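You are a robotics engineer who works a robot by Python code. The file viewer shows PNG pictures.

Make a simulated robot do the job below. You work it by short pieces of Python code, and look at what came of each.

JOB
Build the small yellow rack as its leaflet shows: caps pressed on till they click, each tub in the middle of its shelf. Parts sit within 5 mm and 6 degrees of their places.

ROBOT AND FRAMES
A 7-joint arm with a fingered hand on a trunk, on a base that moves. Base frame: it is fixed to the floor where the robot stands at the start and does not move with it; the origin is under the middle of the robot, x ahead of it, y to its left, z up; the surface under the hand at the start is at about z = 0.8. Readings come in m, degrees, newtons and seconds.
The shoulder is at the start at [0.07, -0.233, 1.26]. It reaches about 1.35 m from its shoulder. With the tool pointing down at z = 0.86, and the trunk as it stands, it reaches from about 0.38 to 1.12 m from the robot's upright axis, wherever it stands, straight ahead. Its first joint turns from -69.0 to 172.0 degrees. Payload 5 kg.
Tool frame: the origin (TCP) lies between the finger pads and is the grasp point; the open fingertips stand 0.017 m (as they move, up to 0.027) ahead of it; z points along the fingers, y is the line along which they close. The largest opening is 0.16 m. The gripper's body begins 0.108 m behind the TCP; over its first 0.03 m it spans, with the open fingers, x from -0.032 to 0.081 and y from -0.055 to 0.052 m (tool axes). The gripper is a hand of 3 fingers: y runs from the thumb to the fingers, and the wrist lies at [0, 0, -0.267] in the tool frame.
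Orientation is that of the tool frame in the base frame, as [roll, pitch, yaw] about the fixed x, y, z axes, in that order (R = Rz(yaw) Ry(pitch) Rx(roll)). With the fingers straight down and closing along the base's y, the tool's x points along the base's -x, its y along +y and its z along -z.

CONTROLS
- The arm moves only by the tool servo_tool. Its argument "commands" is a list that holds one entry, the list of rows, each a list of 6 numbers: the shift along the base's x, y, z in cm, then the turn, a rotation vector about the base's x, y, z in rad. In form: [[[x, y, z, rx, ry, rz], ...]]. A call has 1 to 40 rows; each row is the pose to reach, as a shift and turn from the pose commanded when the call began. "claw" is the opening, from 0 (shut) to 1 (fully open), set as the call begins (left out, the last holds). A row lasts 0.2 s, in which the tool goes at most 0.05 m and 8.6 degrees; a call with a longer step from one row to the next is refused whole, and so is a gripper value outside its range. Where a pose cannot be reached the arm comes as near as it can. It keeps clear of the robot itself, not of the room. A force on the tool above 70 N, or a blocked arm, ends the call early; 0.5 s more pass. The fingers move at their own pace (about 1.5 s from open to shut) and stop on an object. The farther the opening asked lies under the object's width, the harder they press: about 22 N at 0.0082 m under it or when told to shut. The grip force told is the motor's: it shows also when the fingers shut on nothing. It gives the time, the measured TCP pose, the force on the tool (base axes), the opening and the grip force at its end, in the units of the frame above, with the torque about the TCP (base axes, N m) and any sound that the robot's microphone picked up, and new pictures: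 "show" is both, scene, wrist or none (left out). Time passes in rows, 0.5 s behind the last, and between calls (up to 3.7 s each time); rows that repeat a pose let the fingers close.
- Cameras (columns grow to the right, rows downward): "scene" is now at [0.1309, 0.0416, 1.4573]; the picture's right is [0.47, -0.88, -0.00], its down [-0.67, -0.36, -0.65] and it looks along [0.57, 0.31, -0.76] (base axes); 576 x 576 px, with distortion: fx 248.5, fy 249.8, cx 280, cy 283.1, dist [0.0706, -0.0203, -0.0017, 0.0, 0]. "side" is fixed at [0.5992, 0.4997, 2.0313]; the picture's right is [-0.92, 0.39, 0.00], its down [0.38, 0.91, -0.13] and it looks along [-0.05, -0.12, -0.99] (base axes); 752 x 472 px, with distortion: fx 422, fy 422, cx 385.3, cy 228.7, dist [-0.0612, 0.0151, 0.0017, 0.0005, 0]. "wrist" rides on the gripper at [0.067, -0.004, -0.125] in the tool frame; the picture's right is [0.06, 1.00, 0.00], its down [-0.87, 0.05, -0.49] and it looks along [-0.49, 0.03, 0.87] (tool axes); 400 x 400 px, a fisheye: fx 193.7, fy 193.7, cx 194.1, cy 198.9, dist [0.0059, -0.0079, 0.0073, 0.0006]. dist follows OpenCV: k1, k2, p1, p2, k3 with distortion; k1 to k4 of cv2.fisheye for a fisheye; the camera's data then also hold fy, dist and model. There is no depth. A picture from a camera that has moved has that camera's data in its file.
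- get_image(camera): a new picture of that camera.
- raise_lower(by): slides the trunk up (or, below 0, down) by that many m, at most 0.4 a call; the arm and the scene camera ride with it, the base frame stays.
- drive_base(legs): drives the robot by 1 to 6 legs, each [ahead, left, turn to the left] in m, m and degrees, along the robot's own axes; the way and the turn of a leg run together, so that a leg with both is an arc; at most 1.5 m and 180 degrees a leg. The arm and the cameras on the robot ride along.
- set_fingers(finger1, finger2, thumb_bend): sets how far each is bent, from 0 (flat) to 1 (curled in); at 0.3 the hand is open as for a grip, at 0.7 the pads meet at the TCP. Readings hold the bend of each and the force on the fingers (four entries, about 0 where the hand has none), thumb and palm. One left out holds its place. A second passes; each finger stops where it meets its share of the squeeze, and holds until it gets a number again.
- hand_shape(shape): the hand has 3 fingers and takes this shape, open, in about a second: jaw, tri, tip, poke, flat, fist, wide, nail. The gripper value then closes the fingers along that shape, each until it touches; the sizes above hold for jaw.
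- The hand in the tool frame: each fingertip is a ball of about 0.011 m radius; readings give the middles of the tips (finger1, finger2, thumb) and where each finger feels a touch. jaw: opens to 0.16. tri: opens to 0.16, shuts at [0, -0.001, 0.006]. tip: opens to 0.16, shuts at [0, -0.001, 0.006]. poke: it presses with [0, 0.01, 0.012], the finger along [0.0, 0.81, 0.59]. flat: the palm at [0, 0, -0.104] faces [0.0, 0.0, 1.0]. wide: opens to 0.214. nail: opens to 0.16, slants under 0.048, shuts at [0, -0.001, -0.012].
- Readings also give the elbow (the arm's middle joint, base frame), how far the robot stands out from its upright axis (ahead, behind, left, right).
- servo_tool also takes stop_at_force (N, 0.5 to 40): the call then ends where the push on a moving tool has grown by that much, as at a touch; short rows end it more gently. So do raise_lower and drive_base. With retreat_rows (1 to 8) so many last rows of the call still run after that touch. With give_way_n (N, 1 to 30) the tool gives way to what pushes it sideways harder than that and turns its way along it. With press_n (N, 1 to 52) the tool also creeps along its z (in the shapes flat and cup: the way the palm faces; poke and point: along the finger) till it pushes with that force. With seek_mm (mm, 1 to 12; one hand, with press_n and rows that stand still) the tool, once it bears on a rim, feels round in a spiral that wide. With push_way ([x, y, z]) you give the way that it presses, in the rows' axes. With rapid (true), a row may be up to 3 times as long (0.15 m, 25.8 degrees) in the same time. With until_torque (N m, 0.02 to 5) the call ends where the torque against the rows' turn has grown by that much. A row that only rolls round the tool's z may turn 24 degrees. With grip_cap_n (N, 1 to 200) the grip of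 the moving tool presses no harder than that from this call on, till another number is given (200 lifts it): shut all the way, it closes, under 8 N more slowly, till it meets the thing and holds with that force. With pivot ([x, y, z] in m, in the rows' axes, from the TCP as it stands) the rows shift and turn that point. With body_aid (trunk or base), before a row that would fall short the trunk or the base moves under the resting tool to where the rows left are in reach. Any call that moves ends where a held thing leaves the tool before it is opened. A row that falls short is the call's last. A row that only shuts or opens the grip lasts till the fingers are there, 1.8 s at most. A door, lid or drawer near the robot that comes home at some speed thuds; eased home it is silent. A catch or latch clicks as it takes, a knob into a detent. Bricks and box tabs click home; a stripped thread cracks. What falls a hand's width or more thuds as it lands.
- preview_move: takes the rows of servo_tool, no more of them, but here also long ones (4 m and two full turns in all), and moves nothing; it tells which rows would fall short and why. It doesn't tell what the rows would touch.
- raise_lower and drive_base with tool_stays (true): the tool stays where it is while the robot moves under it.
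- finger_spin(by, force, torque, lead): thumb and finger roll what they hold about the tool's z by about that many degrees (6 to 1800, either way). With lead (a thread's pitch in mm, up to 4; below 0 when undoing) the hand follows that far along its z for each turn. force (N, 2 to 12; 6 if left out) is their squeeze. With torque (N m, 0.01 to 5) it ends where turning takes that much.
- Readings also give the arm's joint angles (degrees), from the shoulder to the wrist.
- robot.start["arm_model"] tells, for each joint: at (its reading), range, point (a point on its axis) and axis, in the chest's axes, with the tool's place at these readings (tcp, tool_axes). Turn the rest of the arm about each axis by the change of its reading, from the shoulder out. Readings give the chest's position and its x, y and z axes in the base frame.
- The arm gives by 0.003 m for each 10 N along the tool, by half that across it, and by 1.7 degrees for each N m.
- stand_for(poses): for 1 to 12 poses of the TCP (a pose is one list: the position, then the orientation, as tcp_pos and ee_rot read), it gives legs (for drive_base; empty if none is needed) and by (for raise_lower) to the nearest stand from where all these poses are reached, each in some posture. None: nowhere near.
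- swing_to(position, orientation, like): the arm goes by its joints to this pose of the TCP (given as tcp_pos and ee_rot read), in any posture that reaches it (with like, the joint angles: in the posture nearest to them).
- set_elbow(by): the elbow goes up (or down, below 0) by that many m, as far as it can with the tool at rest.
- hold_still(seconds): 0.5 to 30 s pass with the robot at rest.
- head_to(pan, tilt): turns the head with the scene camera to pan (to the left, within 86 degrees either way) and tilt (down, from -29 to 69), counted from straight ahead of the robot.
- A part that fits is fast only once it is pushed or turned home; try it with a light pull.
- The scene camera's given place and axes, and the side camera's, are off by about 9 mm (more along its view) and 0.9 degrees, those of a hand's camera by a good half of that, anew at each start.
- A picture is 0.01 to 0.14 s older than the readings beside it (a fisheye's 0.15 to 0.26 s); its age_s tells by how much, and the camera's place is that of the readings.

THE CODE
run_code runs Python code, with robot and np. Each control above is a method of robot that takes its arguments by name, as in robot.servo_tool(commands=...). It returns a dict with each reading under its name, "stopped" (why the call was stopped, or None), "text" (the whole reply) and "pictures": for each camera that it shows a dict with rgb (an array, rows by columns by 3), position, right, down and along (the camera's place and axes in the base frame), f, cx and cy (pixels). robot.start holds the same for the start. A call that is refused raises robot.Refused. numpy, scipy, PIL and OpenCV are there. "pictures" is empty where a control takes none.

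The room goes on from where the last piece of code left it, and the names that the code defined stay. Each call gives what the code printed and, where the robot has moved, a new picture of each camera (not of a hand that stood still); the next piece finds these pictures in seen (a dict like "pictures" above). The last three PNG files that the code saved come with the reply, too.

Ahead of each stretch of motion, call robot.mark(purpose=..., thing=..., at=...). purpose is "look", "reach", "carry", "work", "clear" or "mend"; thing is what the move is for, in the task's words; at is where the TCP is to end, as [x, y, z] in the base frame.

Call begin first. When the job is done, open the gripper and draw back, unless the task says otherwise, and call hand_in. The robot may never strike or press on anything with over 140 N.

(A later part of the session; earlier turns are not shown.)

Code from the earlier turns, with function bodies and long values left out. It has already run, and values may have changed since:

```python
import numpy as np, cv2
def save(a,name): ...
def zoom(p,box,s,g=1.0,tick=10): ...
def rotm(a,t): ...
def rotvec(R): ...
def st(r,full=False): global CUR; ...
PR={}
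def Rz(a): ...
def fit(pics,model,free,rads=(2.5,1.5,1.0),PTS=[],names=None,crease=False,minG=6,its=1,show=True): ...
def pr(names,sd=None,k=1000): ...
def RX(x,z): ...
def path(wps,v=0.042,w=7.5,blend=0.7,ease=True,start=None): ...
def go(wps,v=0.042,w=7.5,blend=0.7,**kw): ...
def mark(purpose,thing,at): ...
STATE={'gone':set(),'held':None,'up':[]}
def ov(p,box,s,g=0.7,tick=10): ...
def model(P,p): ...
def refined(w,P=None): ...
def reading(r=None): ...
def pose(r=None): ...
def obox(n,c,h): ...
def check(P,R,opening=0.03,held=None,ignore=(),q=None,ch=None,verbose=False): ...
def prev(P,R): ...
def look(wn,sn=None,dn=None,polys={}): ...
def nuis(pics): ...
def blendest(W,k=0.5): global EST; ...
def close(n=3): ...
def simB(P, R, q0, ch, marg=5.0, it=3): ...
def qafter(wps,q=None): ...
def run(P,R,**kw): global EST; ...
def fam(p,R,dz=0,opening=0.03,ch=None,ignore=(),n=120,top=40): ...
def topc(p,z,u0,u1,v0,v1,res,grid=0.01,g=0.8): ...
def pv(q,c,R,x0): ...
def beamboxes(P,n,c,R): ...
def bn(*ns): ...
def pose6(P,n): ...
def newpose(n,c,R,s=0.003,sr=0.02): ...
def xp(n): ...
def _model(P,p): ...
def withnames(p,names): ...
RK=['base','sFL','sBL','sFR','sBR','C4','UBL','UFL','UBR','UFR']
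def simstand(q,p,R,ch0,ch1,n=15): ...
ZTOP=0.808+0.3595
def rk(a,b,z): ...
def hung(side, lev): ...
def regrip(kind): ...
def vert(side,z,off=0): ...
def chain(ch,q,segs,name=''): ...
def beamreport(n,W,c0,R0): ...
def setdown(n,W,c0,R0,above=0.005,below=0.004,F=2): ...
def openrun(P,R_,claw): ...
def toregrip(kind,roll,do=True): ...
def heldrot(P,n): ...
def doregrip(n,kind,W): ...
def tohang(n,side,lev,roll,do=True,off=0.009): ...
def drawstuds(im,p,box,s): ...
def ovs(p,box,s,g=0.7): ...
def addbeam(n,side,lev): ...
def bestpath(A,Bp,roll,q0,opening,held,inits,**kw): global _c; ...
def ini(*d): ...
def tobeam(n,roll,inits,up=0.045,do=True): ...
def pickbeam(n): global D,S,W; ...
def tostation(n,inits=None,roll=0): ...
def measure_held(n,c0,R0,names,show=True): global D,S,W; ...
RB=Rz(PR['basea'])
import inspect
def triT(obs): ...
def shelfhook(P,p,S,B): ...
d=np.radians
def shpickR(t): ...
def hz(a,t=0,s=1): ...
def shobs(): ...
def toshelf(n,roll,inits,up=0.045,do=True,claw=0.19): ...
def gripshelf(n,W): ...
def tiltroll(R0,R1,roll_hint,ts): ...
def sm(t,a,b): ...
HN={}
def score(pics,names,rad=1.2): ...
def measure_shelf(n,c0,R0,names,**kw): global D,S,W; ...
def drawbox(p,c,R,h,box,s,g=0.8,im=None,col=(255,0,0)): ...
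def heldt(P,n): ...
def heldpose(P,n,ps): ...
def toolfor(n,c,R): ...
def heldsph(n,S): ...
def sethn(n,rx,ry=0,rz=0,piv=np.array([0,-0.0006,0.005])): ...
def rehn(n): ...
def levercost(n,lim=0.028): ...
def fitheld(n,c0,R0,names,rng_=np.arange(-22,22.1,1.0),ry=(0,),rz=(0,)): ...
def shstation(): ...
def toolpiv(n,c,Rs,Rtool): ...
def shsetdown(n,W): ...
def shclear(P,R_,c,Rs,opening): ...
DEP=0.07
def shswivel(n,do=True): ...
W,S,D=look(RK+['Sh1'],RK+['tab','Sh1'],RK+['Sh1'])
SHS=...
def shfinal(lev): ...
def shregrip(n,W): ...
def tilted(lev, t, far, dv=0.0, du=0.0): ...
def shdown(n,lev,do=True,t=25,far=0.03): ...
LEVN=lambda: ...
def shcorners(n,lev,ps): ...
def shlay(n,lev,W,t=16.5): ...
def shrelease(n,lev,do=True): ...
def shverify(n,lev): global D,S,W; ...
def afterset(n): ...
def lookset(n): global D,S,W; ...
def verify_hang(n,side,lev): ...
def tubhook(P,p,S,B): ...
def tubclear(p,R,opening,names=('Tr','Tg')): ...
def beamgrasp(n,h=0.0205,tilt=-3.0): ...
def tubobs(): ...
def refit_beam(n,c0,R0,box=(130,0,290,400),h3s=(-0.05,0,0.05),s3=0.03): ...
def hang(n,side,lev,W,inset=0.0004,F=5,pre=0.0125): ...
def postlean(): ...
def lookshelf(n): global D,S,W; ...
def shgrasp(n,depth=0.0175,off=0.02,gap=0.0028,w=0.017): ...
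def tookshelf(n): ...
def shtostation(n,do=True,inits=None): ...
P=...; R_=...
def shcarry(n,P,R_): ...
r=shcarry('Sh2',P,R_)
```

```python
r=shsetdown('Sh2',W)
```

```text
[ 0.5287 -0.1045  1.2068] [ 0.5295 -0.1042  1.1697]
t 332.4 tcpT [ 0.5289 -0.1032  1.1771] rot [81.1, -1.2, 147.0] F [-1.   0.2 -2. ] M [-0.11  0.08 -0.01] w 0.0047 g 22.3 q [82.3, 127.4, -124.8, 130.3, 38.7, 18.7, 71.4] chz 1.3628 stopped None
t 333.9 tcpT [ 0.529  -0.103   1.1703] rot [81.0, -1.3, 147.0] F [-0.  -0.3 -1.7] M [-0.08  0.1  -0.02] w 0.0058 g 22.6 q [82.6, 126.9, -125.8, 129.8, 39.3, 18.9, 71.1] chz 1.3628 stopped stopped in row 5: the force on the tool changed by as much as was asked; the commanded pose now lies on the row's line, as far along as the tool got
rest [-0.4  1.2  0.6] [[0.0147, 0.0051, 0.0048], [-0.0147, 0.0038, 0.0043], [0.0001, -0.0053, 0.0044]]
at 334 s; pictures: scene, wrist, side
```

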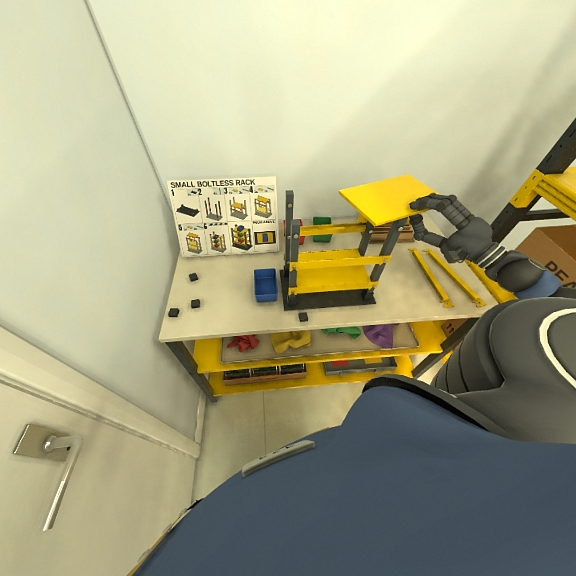

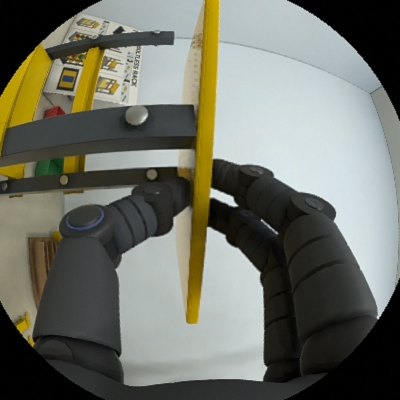

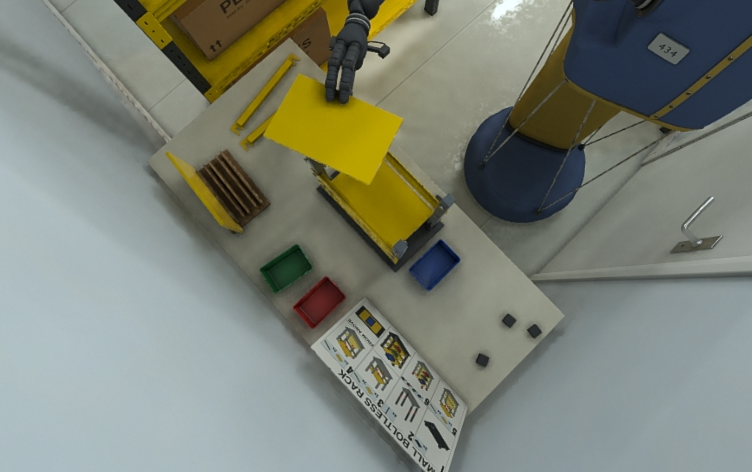

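```python
def shturn(n):
    rehn(n); measure_shelf(n,*shstation(),RK+LEVN(),rng_=np.arange(-8,1,1.0))
    c,Rs=heldpose(PR,n,refined(W)); cS,RS=shstation()
    if abs((RB.T@(c-cS))[1])<0.004 and abs(c[2]-cS[2])<0.003:
        blendest(W,0.8); P,R_=shswivel(n,False); mark('reach','shelf',P[-1]); r=openrun(P,R_,0.25)
        STATE['held']=None; STATE['set'].append(n); newpose(n+'s',np.r_[c[:2],cS[2]+0.0005],Rz(rotvec(Rs@RS.T)[2])@RS,(0.003,0.003,0.001),(0.005,0.005,0.02))
shturn('Sh2')
```

```text
[(131, -5.0, 0.0, 0.0), (130, -6.0, 0.0, 0.0), (126, -4.0, 0.0, 0.0), (123, -7.0, 0.0, 0.0), (113, -8.0, 0.0, 0.0)]
W64_0=-0.6±0.2  W64_1=0.4±0.1  W64_2=0.3±0.2  W64_3=0.4±0.6  W64_4=-1.3±0.9  W64_5=2.4±0.6  S64_0=-0.0±0.4  S64_1=0.2±0.4  S64_2=0.3±0.3  S64_3=-0.0±0.5  S64_4=0.2±0.5  S64_5=0.2±0.6  Sh2h0=0.3±0.3  Sh2h1=1.3±0.1  Sh2h2=-1.2±0.3  Sh2h3=0.3±1.7  Sh2h4=-14.5±2.3  Sh2h5=25.7±0.9
tool [ 0.5304 -0.1026  1.1688] rd [ 0.529  -0.103   1.1703] est [ 0.529  -0.103   1.1703]
shelf-target mm [-0.1  0.6  0.7] rot deg [ 3.83  0.13 -0.41]
in hand deg [-5.  -0.9  1.4]
[0.016 0.017 0.018 0.018 0.018 0.018 0.018 0.018 0.018 0.018 0.018 0.018]
rows 12 ik True margin (15, 4) qend [ 105.   98. -126.   84.   22.   99.   91.] elbow [ 0.21 -0.43  1.32]
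   [(('hand', 'UFR'), (0.016, 0)), (('hand', 'UBR'), (0.039, 11)), (('arm', 'big'), (0.057, 5))]
every row is in reach
t 338.0 tcpT [ 0.6052 -0.113   1.1736] rot [90.0, -0.1, -138.2] F [-0.2  0.2 -0.1] M [-0.01 -0.03  0.01] w 0.0415 g 0.0 q [104.8, 98.2, -125.5, 84.2, 23.8, 99.6, 92.7] chz 1.3627 stopped None
at 338 s; pictures: scene, wrist, side
```

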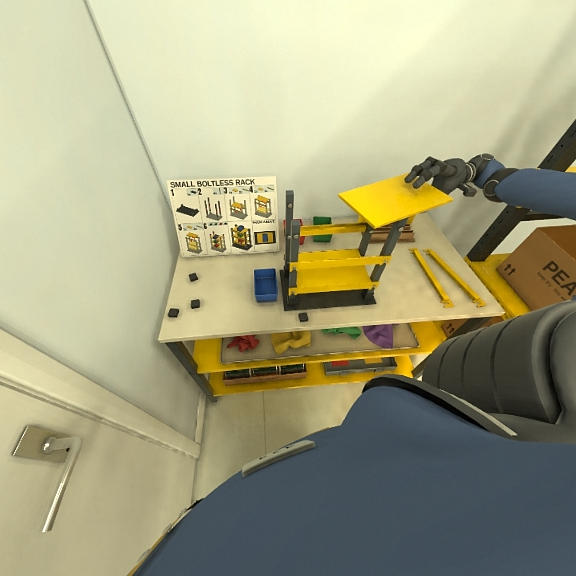

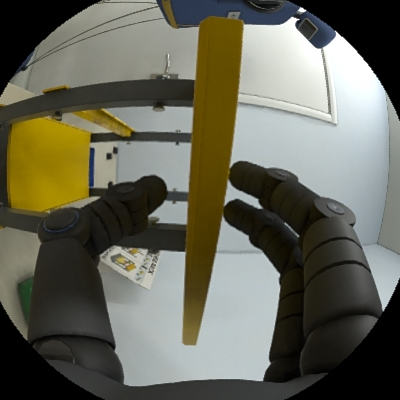

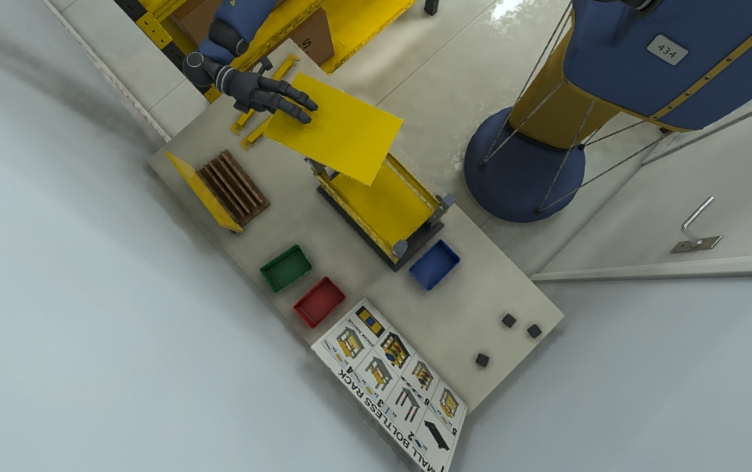

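```python
def lookstation(n):
    global W,S,D
    W,S,D=look(RK+LEVN()+[n],RK+['tab',n],RK+[n]); fr=nuis([W,S])+xp(n+'s'); sd=fit([W,S,D],model,fr,(6,4,3,2,1.5,1,1),show=False,minG=10,crease=True); pr(fr,sd); print(refined(W)[0].round(4),pose()[0].round(4))
    save(ov(W,(0,0,300,370),2.5,0.9),'a.png')
def shregrip(n,W):
    blendest(W,0.9); c,Rs=pose6(PR,n+'s'); c[2]=ZTOP+0.0049; L=Rs[:,0].copy(); L[2]=0; L/=np.linalg.norm(L); Rg=RX(np.cross([0,0,1],-L),-L); g=c+L*(0.127-DEP)
    mark('reach','shelf',g); r=go([(g,Rg,0.005)],claw=0.12); r=close(1); print(r['fingertips'])
    STATE['set'].remove(n); STATE['held']=n; HN[n]=(Rg.T@(c-g),Rg.T@Rs); sethn(n,0)
DEP=0.068
lookstation('Sh2')
```

```text
W65_0=-1.4±0.2  W65_1=1.3±0.2  W65_2=0.6±0.2  W65_3=0.2±0.6  W65_4=-1.2±0.9  W65_5=0.6±0.7  S65_0=-0.0±0.4  S65_1=0.1±0.4  S65_2=0.2±0.3  S65_3=0.2±0.5  S65_4=0.2±0.5  S65_5=-0.1±0.6  Sh2sx0=583.3±0.2  Sh2sx1=-59.4±0.2  Sh2sx2=1172.3±0.2  Sh2sx3=-2.8±1.0  Sh2sx4=1.2±0.8  Sh2sx5=1.1±1.6
[ 0.606  -0.1121  1.1724] [ 0.6036 -0.1128  1.1726]
at 338 s; pictures: a.png
```

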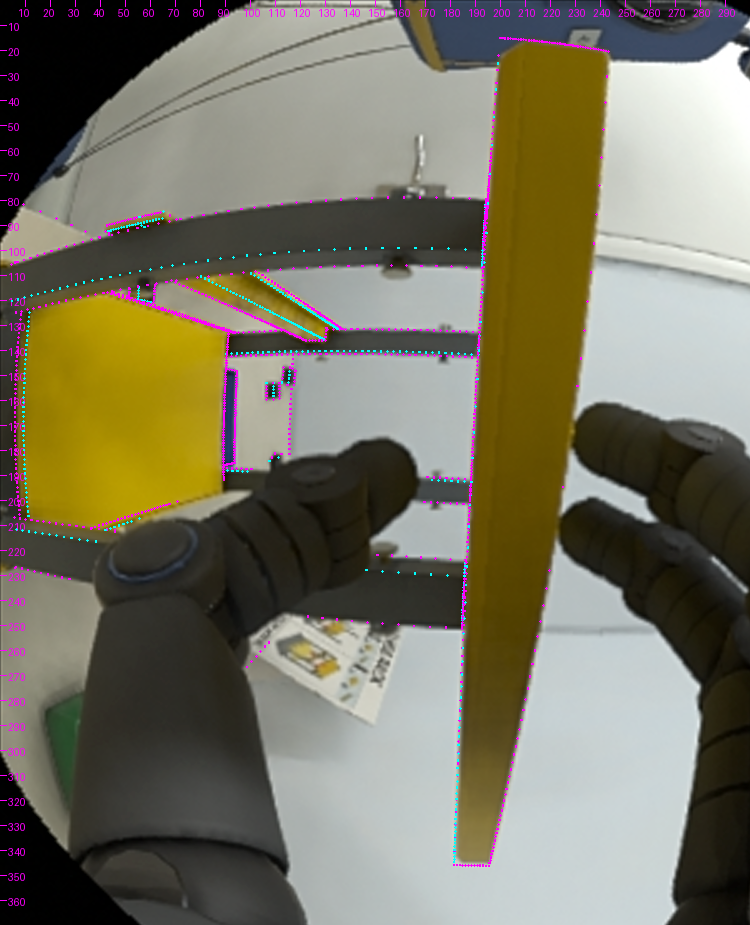

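```python
shregrip('Sh2',W)
P,R_=shdown('Sh2',1,False); q=check(P,R_,0.01,heldsph('Sh2',SHS),verbose=True)
```

```text
t 339.8 tcpT [ 0.5995 -0.1151  1.1742] rot [90.1, 0.4, -138.7] F [-0.8 -0.   0.6] M [-0.01 -0.03 -0.01] w 0.0192 g 0.1 q [103.2, 98.9, -124.2, 84.8, 25.3, 99.0, 93.6] chz 1.3627 stopped None
   reading-est [-0.0046 -0.0004  0.0018] 0.44
t 340.9 tcpT [ 0.5997 -0.1148  1.174 ] rot [90.1, 0.4, -138.7] F [0.3 0.8 0. ] M [ 0.02  0.03 -0.01] w 0.0062 g 21.8 q [103.3, 98.9, -124.3, 84.8, 25.2, 99.1, 93.5] chz 1.3627 stopped None
   mean force [0.25, -0.12, 0.23]
  touch [[0.0148, 0.0049, 0.0059], [-0.015, 0.0043, 0.0066], [0.0003, -0.0053, 0.0037]] [6.9, 7.4, 0.0, 0.0, 14.4, 0.0]
[[0.0158, 0.0129, 0.0061], [-0.015, 0.0116, 0.0063], [0.0006, -0.0145, 0.0041]]
rows 10 ik True margin (21, 6) qend [  7. 111. -54. 109.  35.  55.  82.] elbow [ 0.24 -0.39  1.53]
   [(('held', 'UBL'), (0.014, 9)), (('held', 'UFL'), (0.014, 9)), (('held', 'UBR'), (0.014, 9)), (('held', 'UFR'), (0.014, 9)), (('hand', 'UFR'), (0.015, 8)), (('held', 'hB3'), (0.022, 9)), (('held', 'hB6'), (0.022, 9))]
every row is in reach
0 [ 0.604 -0.115  1.174] [ 104.   98. -125.   84.   24.   99.   92.] True (-0.014, 'held', 'UFR') [ 0.21 -0.43  1.32]
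1 [ 0.604 -0.115  1.18 ] [ 104.   98. -125.   84.   24.   99.   93.] True (-0.012, 'held', 'UFR') [ 0.21 -0.43  1.32]
2 [ 0.604 -0.115  1.19 ] [ 104.   99. -123.   85.   24.   99.   95.] True (-0.002, 'held', 'UFR') [ 0.21 -0.43  1.32]
3 [ 0.604 -0.112  1.205] [ 102.   99. -120.   86.   26.   98.   98.] True (0.012, 'held', 'UFR') [ 0.2  -0.43  1.33]
4 [ 0.601 -0.097  1.215] [  89.   99. -110.   88.   40.   94.  109.] True (0.025, 'held', 'UFR') [ 0.2  -0.43  1.34]
5 [ 0.597 -0.07   1.219] [ 39. 101. -71.  92.  54.  83. 113.] True (0.032, 'hand', 'UBR') [ 0.22 -0.42  1.42]
6 [ 0.593 -0.044  1.218] [ 24. 106. -61.  98.  46.  75. 102.] True (0.027, 'hand', 'UBR') [ 0.21 -0.41  1.48]
7 [ 0.59  -0.022  1.209] [ 18. 110. -58. 102.  42.  69.  96.] True (0.027, 'hand', 'UBR') [ 0.21 -0.4   1.51]
8 [ 0.586 -0.001  1.197] [ 14. 112. -56. 106.  39.  63.  91.] True (0.03, 'hand', 'UBR') [ 0.22 -0.4   1.54]
9 [0.584 0.017 1.185] [ 12. 113. -55. 109.  37.  58.  87.] True (0.021, 'held', 'UBL') [ 0.22 -0.39  1.55]
10 [0.582 0.024 1.171] [ 10. 113. -54. 110.  36.  56.  85.] True (0.015, 'held', 'UBL') [ 0.23 -0.39  1.55]
11 [0.582 0.026 1.155] [  9. 112. -54. 110.  36.  55.  84.] True (0.014, 'held', 'UBL') [ 0.23 -0.39  1.54]
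12 [0.582 0.026 1.14 ] [  8. 111. -54. 109.  35.  55.  82.] True (0.014, 'held', 'UBL') [ 0.24 -0.39  1.53]
13 [0.582 0.026 1.135] [  7. 111. -54. 109.  35.  55.  82.] True (0.014, 'held', 'UBL') [ 0.24 -0.39  1.53]
rows 14 ik True margin (16, 6) qend [  7. 111. -54. 109.  35.  55.  82.] elbow [ 0.24 -0.39  1.53]
   [(('held', 'UFR'), (-0.014, 0)), (('held', 'UBR'), (-0.005, 0)), (('held', 'UBL'), (0.014, 13)), (('held', 'UFL'), (0.014, 13)), (('hand', 'UFR'), (0.015, 12)), (('held', 'hB3'), (0.022, 13)), (('held', 'hB6'), (0.022, 13))]
at 341 s; pictures: scene, wrist, side
```

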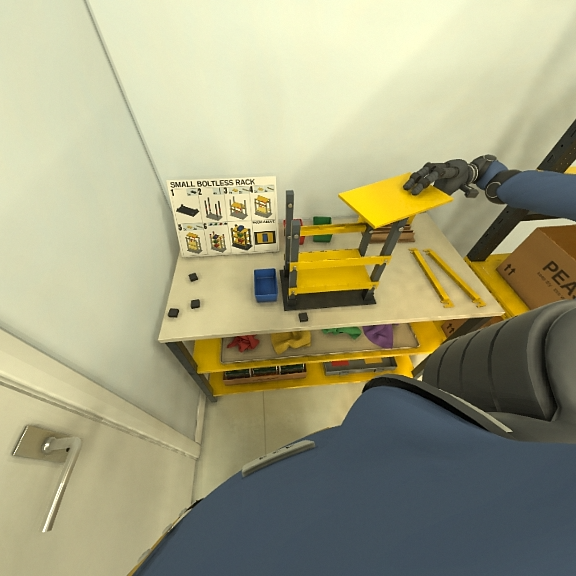

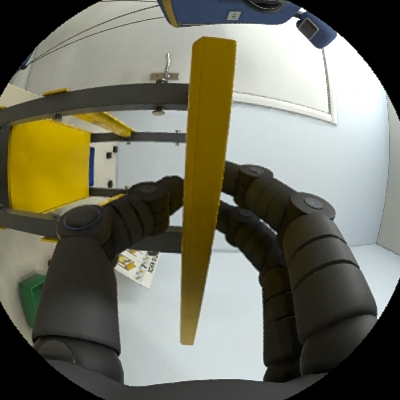

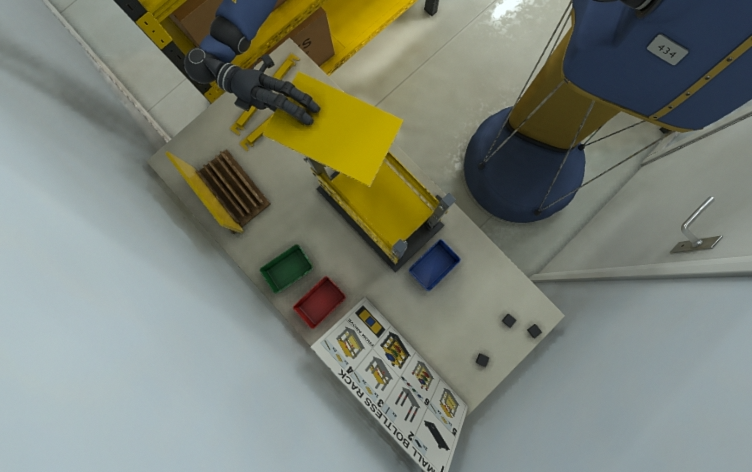

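```python
exec(inspect.getsource(shdown).replace("(m,Rm,0.03)","(m,Rm,0.02)"))
measure_shelf('Sh2',*shstation(),RK+LEVN(),rng_=np.arange(-2,2.1,1.0)); print(heldt(PR,'Sh2'))
rehn('Sh2'); blendest(W,0.8)
r=shdown('Sh2',1); print(r['touch'],r['finger forces'])
```

```text
[(129, 0.0, 0.0, 0.0), (104, 1.0, 0.0, 0.0), (103, 2.0, 0.0, 0.0), (95, -1.0, 0.0, 0.0), (81, -2.0, 0.0, 0.0)]
W66_0=0.3±0.4  W66_1=0.2±0.2  W66_2=0.4±0.2  W66_3=1.4±0.6  W66_4=-0.0±1.0  W66_5=2.2±0.7  S66_0=-0.2±0.4  S66_1=0.3±0.4  S66_2=0.3±0.4  S66_3=0.0±0.5  S66_4=0.1±0.5  S66_5=0.1±0.6  Sh2h0=-2.5±0.1  Sh2h1=-0.4±0.2  Sh2h2=-0.1±0.2  Sh2h3=-3.1±2.3  Sh2h4=5.7±1.6  Sh2h5=-1.2±0.6
tool [ 0.6017 -0.1149  1.173 ] rd [ 0.5997 -0.1148  1.174 ] est [ 0.6041 -0.1147  1.1724]
shelf-target mm [-0.1  0.6 -0. ] rot deg [ 0.09 -0.05 -0.12]
in hand deg [-0.2  0.3 -0.1]
[-0.0022 -0.001   0.0589]
rows 11 ik True margin (20, 6) qend [ -1. 113. -50. 109.  43.  53.  85.] elbow [ 0.26 -0.37  1.55]
   [(('hand', 'UFR'), (0.014, 9)), (('held', 'UBL'), (0.014, 10)), (('held', 'UFL'), (0.014, 10)), (('held', 'UBR'), (0.014, 10)), (('held', 'UFR'), (0.014, 10)), (('held', 'hB3'), (0.022, 10)), (('held', 'hB6'), (0.022, 10))]
every row is in reach
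t 346.0 tcpT [0.5767 0.0258 1.1358] rot [103.0, 0.2, -159.0] F [ 0.9  0.7 -3.6] M [-0.12 -0.01  0.01] w 0.0054 g 22.5 q [18.9, 109.7, -60.7, 110.5, 27.0, 55.6, 78.0] chz 1.3632 stopped None
   reading-est [-0.0031 -0.0004  0.0012] 0.07
[[0.0158, 0.0058, 0.0043], [-0.0153, 0.0047, 0.0048], [0.0, -0.0056, 0.0059]] [10.2, 10.3, 0.0, 0.0, 22.5, 0.1]
at 346 s; pictures: scene, wrist, side
```

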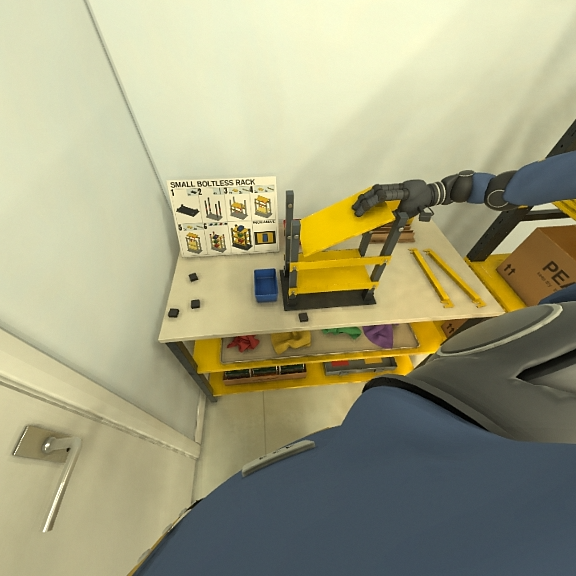

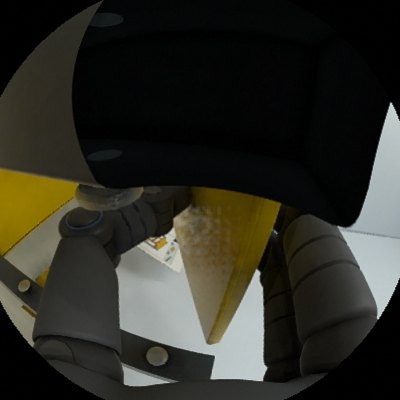

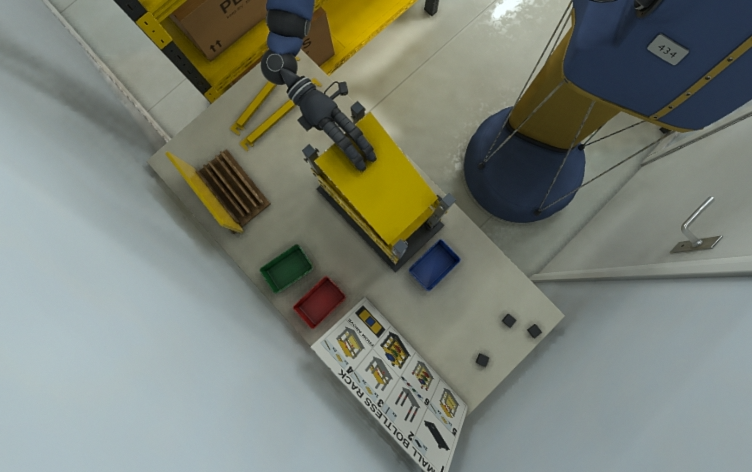

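```python
measure_shelf('Sh2',*shfinal(1),RK+LEVN(),rng_=np.arange(8,17.1,1.0),ry=(-1.5,0,1.5),rz=(0,1.5)); shcorners('Sh2',1,refined(W))
save(ov(W,(0,100,400,400),2.5,0.9),'a.png'); save(ov(S,(270,170,420,320),6,0.9),'b.png'); save(ov(D,(295,95,460,280),5,0.8),'c.png')
```

```text
[(197, 14.0, 0.0, 0.0), (194, 16.0, 0.0, 0.0), (192, 13.0, 0.0, 0.0), (191, 14.0, 0.0, 1.5), (191, 13.0, 0.0, 1.5)]
W67_0=-0.6±0.2  W67_1=0.3±0.1  W67_2=0.7±0.2  W67_3=-1.2±1.0  W67_4=0.9±1.2  W67_5=0.5±1.1  S67_0=-0.1±0.4  S67_1=0.2±0.4  S67_2=0.0±0.4  S67_3=0.2±0.5  S67_4=0.2±0.4  S67_5=-0.0±0.6  Sh2h0=-0.1±0.3  Sh2h1=1.9±0.2  Sh2h2=-0.3±0.2  Sh2h3=-2.1±2.2  Sh2h4=-1.4±2.0  Sh2h5=7.1±2.2
tool [0.5779 0.0267 1.1346] rd [0.5767 0.0258 1.1358] est [0.5799 0.0262 1.1346]
shelf-target mm [-1.7 -1.1 84.1] rot deg [-26.77   0.38  -0.23]
in hand deg [13.9 -0.   0.4]
    far front [-81.1 110.7  28. ]
    far back [ 78.2 109.8  27.1]
    near front [ -81.7 -116.2  142.5]
    near back [  77.6 -117.1  141.6]
at 346 s; pictures: a.png, b.png, c.png
```

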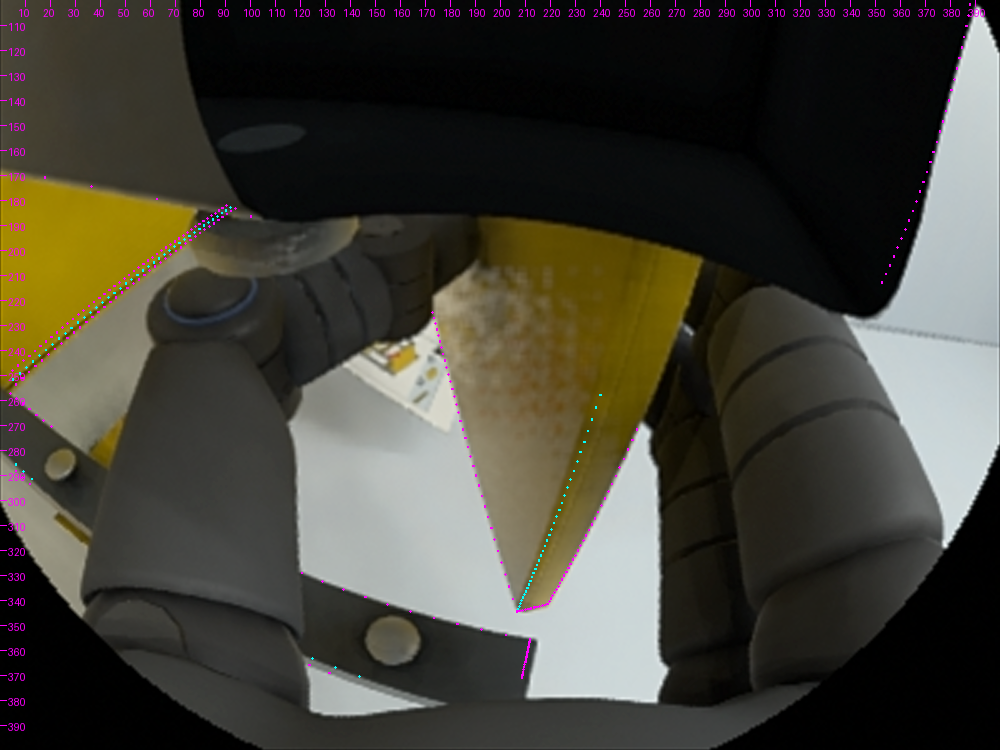

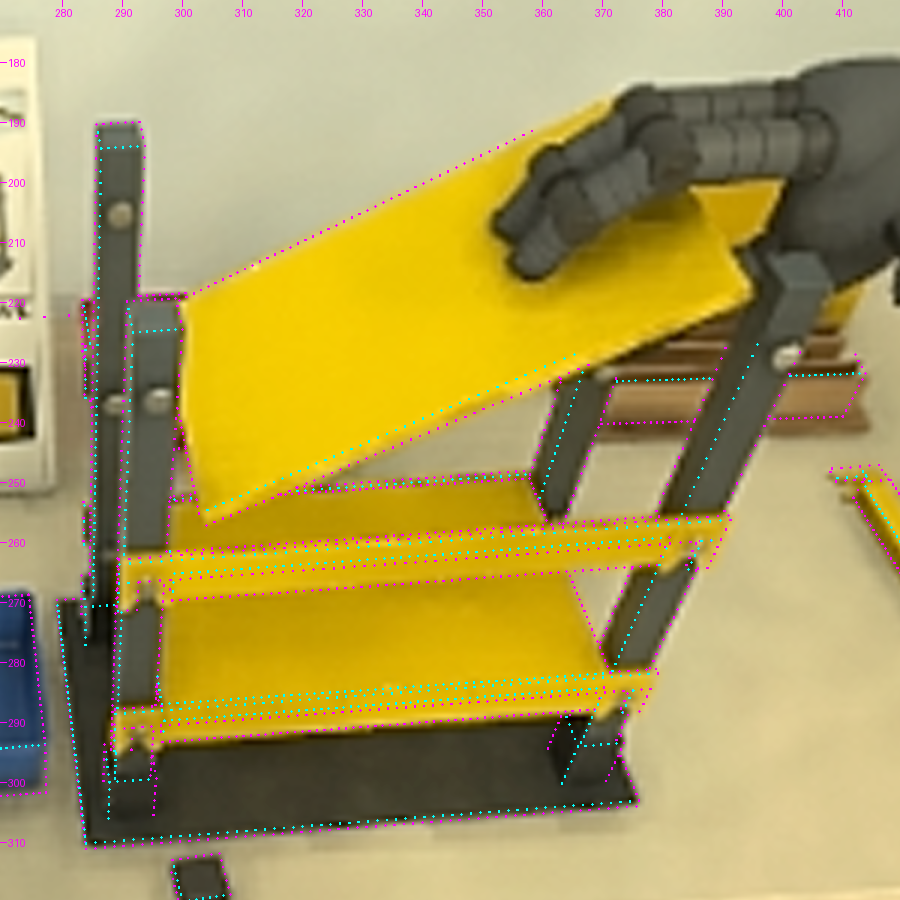

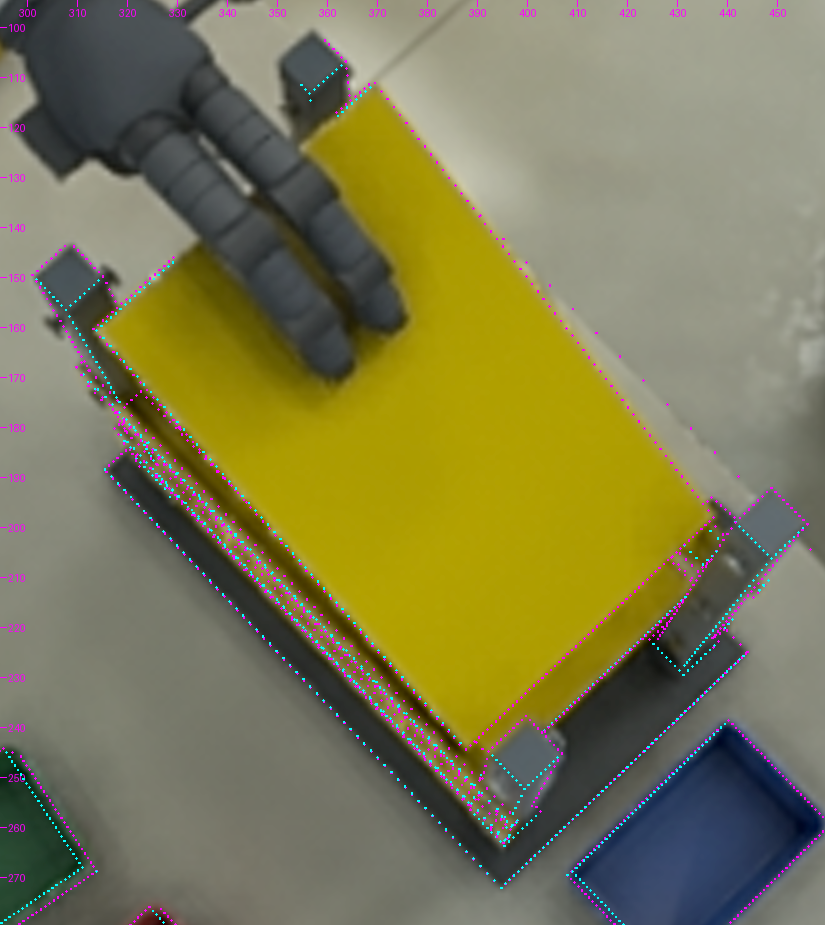

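```python
e,Rt=shlay('Sh2',1,W,t=17)
if np.linalg.norm(np.array(CUR['wrist_force'])[:2])<3:
    r=go([(e-[0,0,0.006],Rt)],v=0.003,blend=0,stop_at_force=4); print(((reading()[0]-e)*1000).round(1),r['touch'])
```

```text
rows 13 ik True margin (34, 4) qend [ 20.  97. -69. 101.  38.  60.  79.] elbow [ 0.25 -0.41  1.39]
   [(('hand', 'UFR'), (0.014, 0)), (('hand', 'hB6'), (0.019, 12)), (('hand', 'UBR'), (0.026, 5)), (('hand', 'hB3'), (0.046, 9)), (('hand', 'sSh1'), (0.054, 12))]
[[0.5784 0.0265 1.1324]
 [0.5798 0.0222 1.0365]] [0.5798 0.0221 1.0254]
t 349.6 tcpT [0.5795 0.0198 1.0378] rot [93.2, 0.4, -158.9] F [-0.1  0.3 -0.9] M [ 0.02 -0.02  0.  ] w 0.0065 g 21.6 q [20.7, 97.4, -70.4, 101.6, 39.2, 60.0, 79.2] chz 1.3632 stopped None
[[0.0147, 0.003, 0.0047], [-0.0146, 0.0045, 0.0057], [-0.0004, -0.0063, 0.0048]]
t 351.1 tcpT [0.5807 0.021  1.0291] rot [93.1, 0.4, -158.9] F [ 0.4 -0.4 -1.1] M [ 0.03 -0.02  0.04] w 0.0062 g 22.6 q [20.5, 96.6, -70.6, 101.1, 39.2, 60.0, 78.7] chz 1.3632 stopped stopped in row 5: the force on the tool changed by as much as was asked; the commanded pose now lies on the row's line, as far along as the tool got
[ 0.9 -1.1  3.7] [[0.0151, 0.0041, 0.0066], [-0.0154, 0.0047, 0.0055], [0.0003, -0.0064, 0.0036]]
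at 351 s; pictures: scene, wrist, side
```

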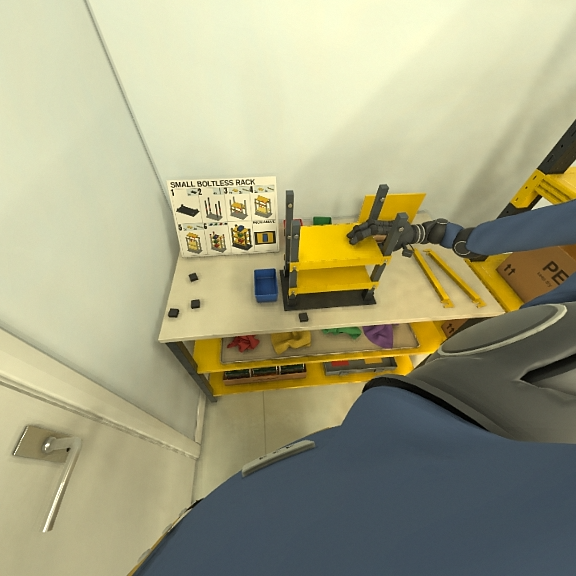

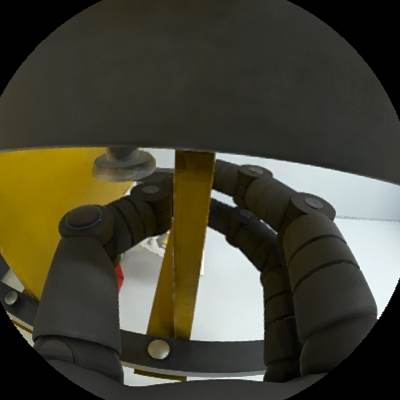

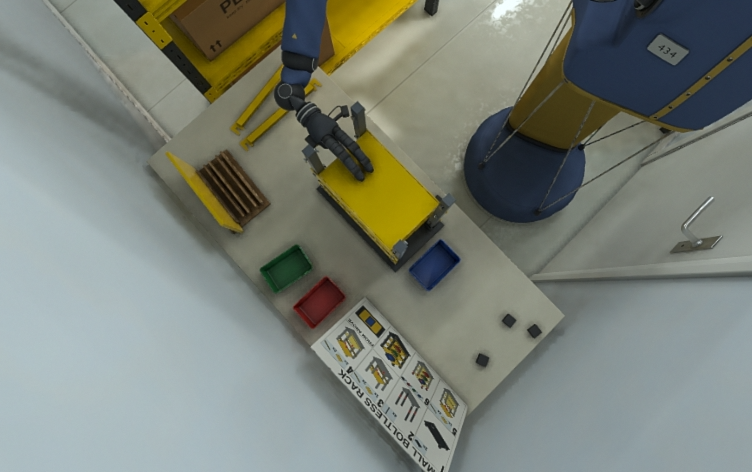

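```python
rehn('Sh2'); measure_shelf('Sh2',*shfinal(1),RK+LEVN(),rng_=np.arange(-20,-13,0.5),rz=(0,)); shcorners('Sh2',1,refined(W))
save(np.hstack([ov(W,(110,110,240,380),3,0.6),zoom(W,(110,110,240,380),3,0.6)]),'a.png'); save(np.vstack([ov(S,(275,210,405,280),8,0.9),zoom(S,(275,210,405,280),8,1.3)]),'b.png')
```

```text
[(93, -16.5, 0.0, 0.0), (68, -19.5, 0.0, 0.0), (68, -16.0, 0.0, 0.0), (67, -19.0, 0.0, 0.0), (67, -20.0, 0.0, 0.0)]
W68_0=-1.5±0.2  W68_1=-1.0±0.1  W68_2=0.6±0.2  W68_3=0.0±1.0  W68_4=-0.6±1.2  W68_5=0.5±1.0  S68_0=0.1±0.4  S68_1=0.0±0.4  S68_2=0.2±0.4  S68_3=0.2±0.5  S68_4=0.1±0.5  S68_5=0.6±0.6  Sh2h0=3.0±0.3  Sh2h1=2.9±0.3  Sh2h2=-0.1±0.3  Sh2h3=-37.5±4.0  Sh2h4=-8.8±3.4  Sh2h5=-1.5±1.4
tool [0.5804 0.0216 1.027 ] rd [0.5807 0.021  1.0291] est [0.5807 0.021  1.0291]
shelf-target mm [-2.1 -1.   4.1] rot deg [ 1.73  0.11 -0.45]
in hand deg [-18.6  -0.5  -0.2]
    far front [-80.7 126.8   8.4]
    far back [ 78.5 125.6   8.1]
    near front [ -82.7 -127.3    0.7]
    near back [  76.6 -128.5    0.4]
at 351 s; pictures: a.png, b.png
```

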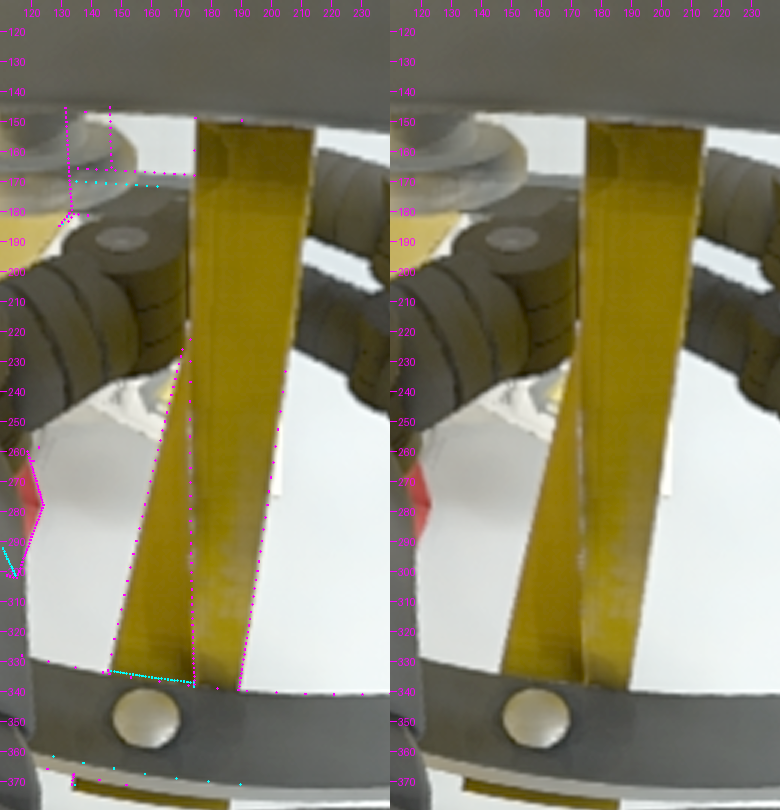

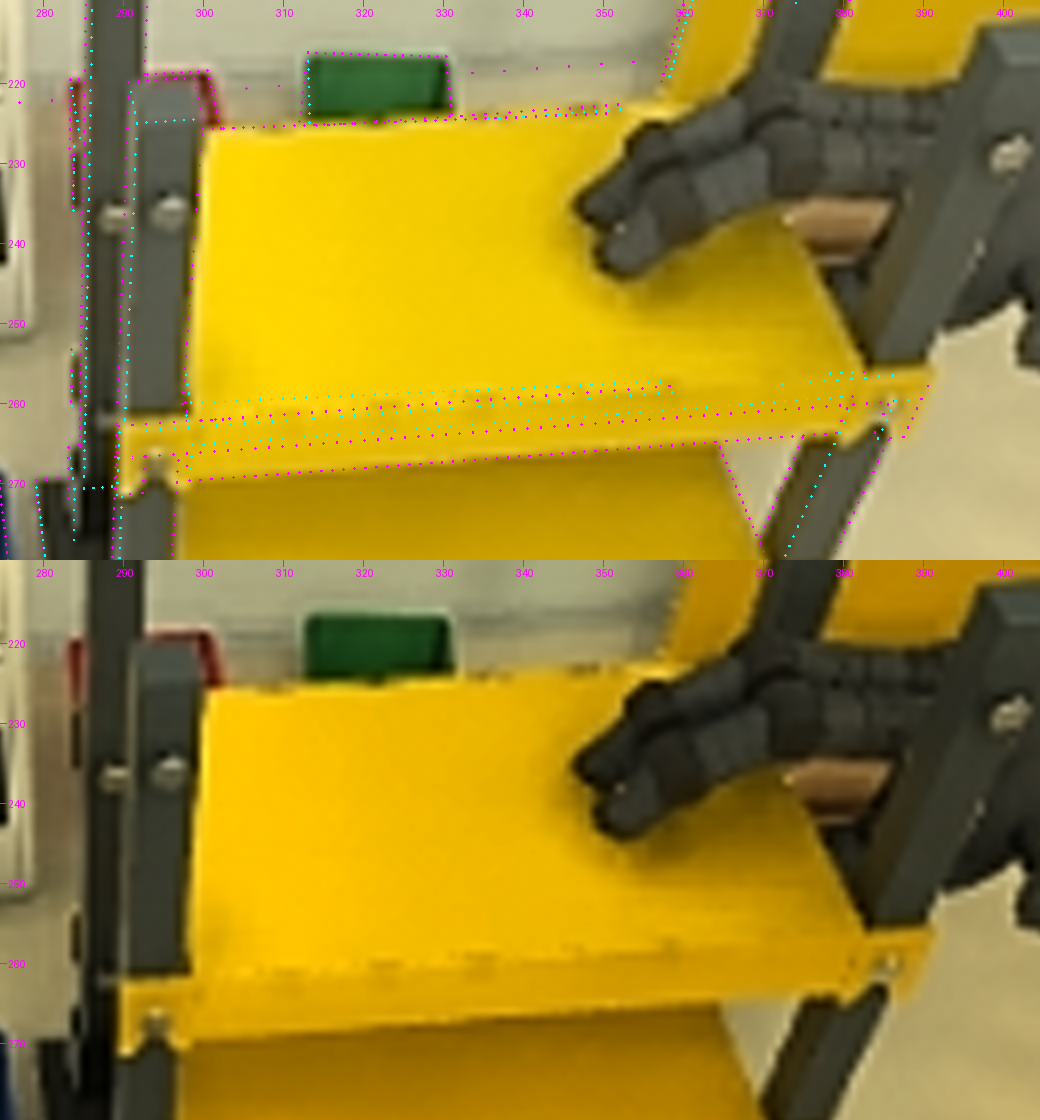

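```python
blendest(W,0.8); r=shrelease('Sh2',1)
```

```text
[0.011 0.01  0.01  0.01  0.028 0.048 0.053]
rows 7 ik True margin (14, 5) qend [ 25.  95. -82.  85.  70.  70. 105.] elbow [ 0.25 -0.41  1.37]
   [(('hand', 'UFR'), (0.02, 1)), (('hand', 'hB6'), (0.023, 0)), (('hand', 'UBR'), (0.026, 1)), (('hand', 'sSh1'), (0.041, 0)), (('hand', 'hB3'), (0.047, 2))]
every row is in reach
t 354.6 tcpT [ 0.5819 -0.1146  1.0315] rot [93.1, 0.4, -158.9] F [ 0.3  0.3 -0.1] M [ 0.01 -0.01  0.  ] w 0.0326 g 0.0 q [24.2, 95.2, -81.8, 85.1, 71.2, 69.6, 105.5] chz 1.3632 stopped None
at 355 s; pictures: scene, wrist, side
```

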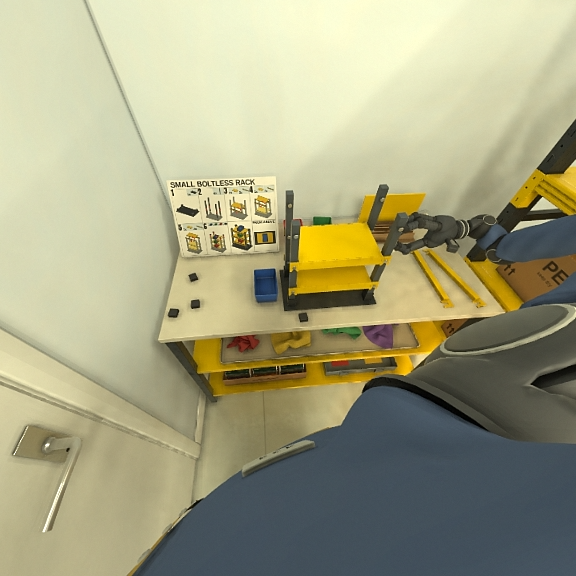

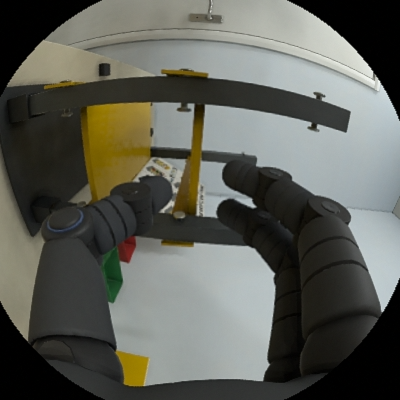

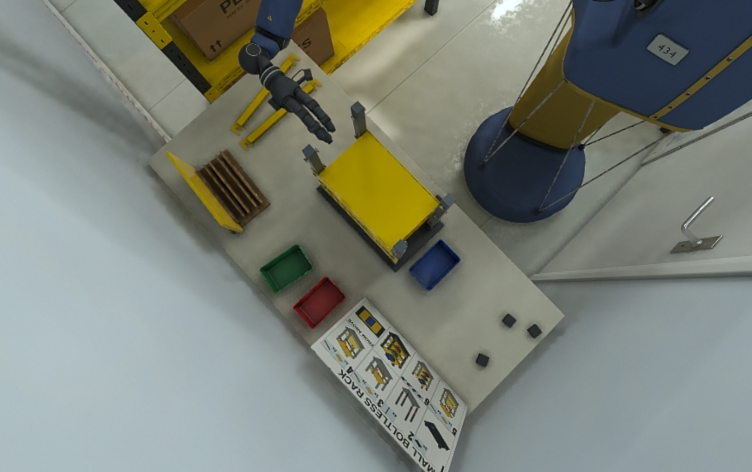

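```python
shverify('Sh2',1)
save(np.hstack([ov(W,(145,55,235,260),5,0.7),zoom(W,(145,55,235,260),5,0.7)]),'a.png')
```

```text
W69_0=-0.4±0.4  W69_1=1.7±0.2  W69_2=0.3±0.1  W69_3=-0.5±0.7  W69_4=-1.5±0.9  W69_5=2.2±0.7  S69_0=0.0±0.4  S69_1=0.1±0.4  S69_2=0.3±0.4  S69_3=0.1±0.5  S69_4=0.1±0.5  S69_5=0.2±0.6  Sh2sx0=578.7±0.3  Sh2sx1=79.5±0.2  Sh2sx2=1026.5±0.2  Sh2sx3=-1.3±1.6  Sh2sx4=1.4±2.4  Sh2sx5=-2.5±3.0
offset mm [-3.2 -1.2  0. ] [-0.08  0.08 -0.14]
at 355 s; pictures: a.png
```

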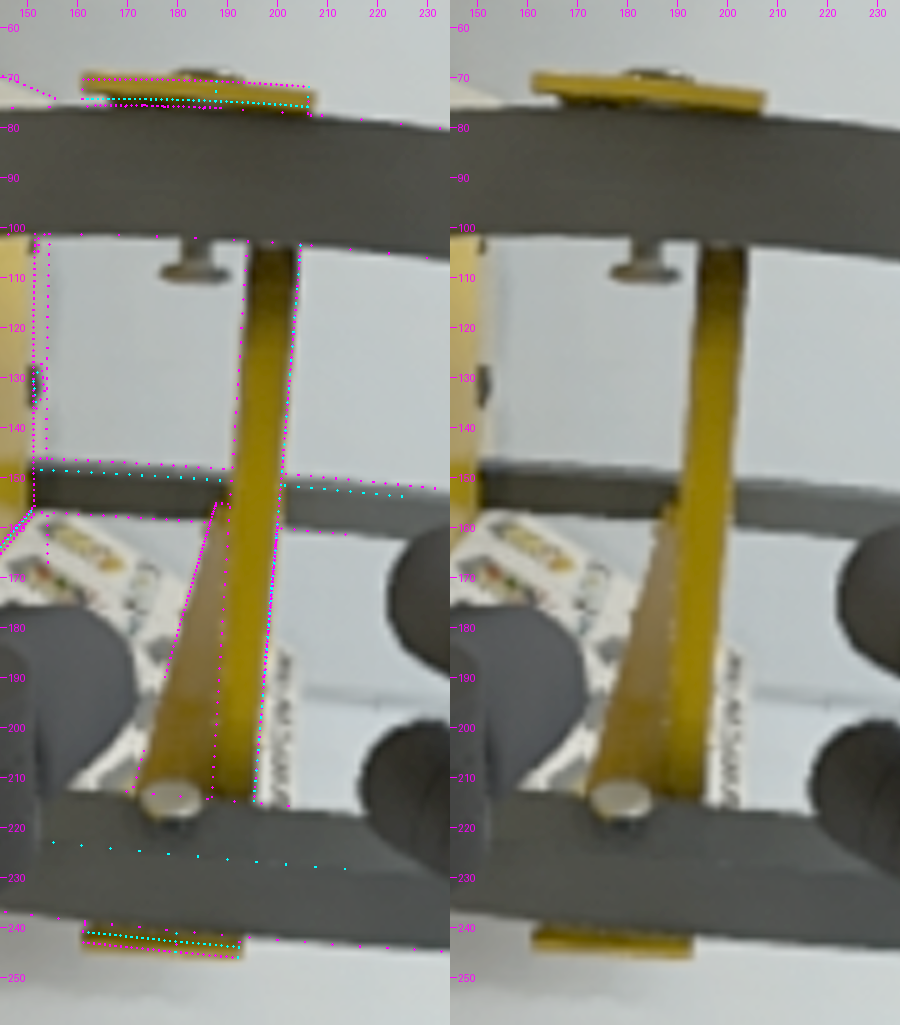

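```python
obox('beams',(0.604,-0.39,0.8075),(0.16,0.075,0.0075))
P,R_=tobeam('B4',-180,[ini((0,-0.03,0.03),(0,-0.02,0.04),(0,0,0.04))],up=0,do=False); print(P[::3].round(3))
if prev(P,R_): mark('reach','beam',beamgrasp('B4',0.0195)[0]); r=run(P,R_,claw=0.25)
```

```text
costs [2.26]
rows 26 ik True margin (3, 2) qend [ -58.  144.  -52.   98.   26.   17. -112.] elbow [ 0.51 -0.06  1.57]
   [(('hand', 'UFR'), (0.04, 0)), (('hand', 'UBR'), (0.047, 0)), (('hand', 'beams'), (0.048, 25)), (('hand', 'hB6'), (0.055, 1)), (('hand', 'sSh2'), (0.057, 0))]
every row is in reach
[[ 0.582 -0.115  1.028]
 [ 0.586 -0.133  1.008]
 [ 0.588 -0.152  0.987]
 [ 0.586 -0.171  0.972]
 [ 0.581 -0.198  0.971]
 [ 0.582 -0.232  0.963]
 [ 0.588 -0.267  0.943]
 [ 0.596 -0.299  0.918]
 [ 0.605 -0.33   0.889]]
every row is in reach
t 361.1 tcpT [ 0.6064 -0.3408  0.8827] rot [177.6, 0.0, 21.9] F [-0.1  0.3  0.5] M [ 0.03  0.02 -0.03] w 0.0391 g 0.1 q [-49.9, 139.1, -48.5, 98.6, 16.0, 19.5, -118.6] chz 1.3644 stopped None
   reading-est [-0.0013 -0.0009  0.0031] 0.7
at 361 s; pictures: scene, wrist, side
```

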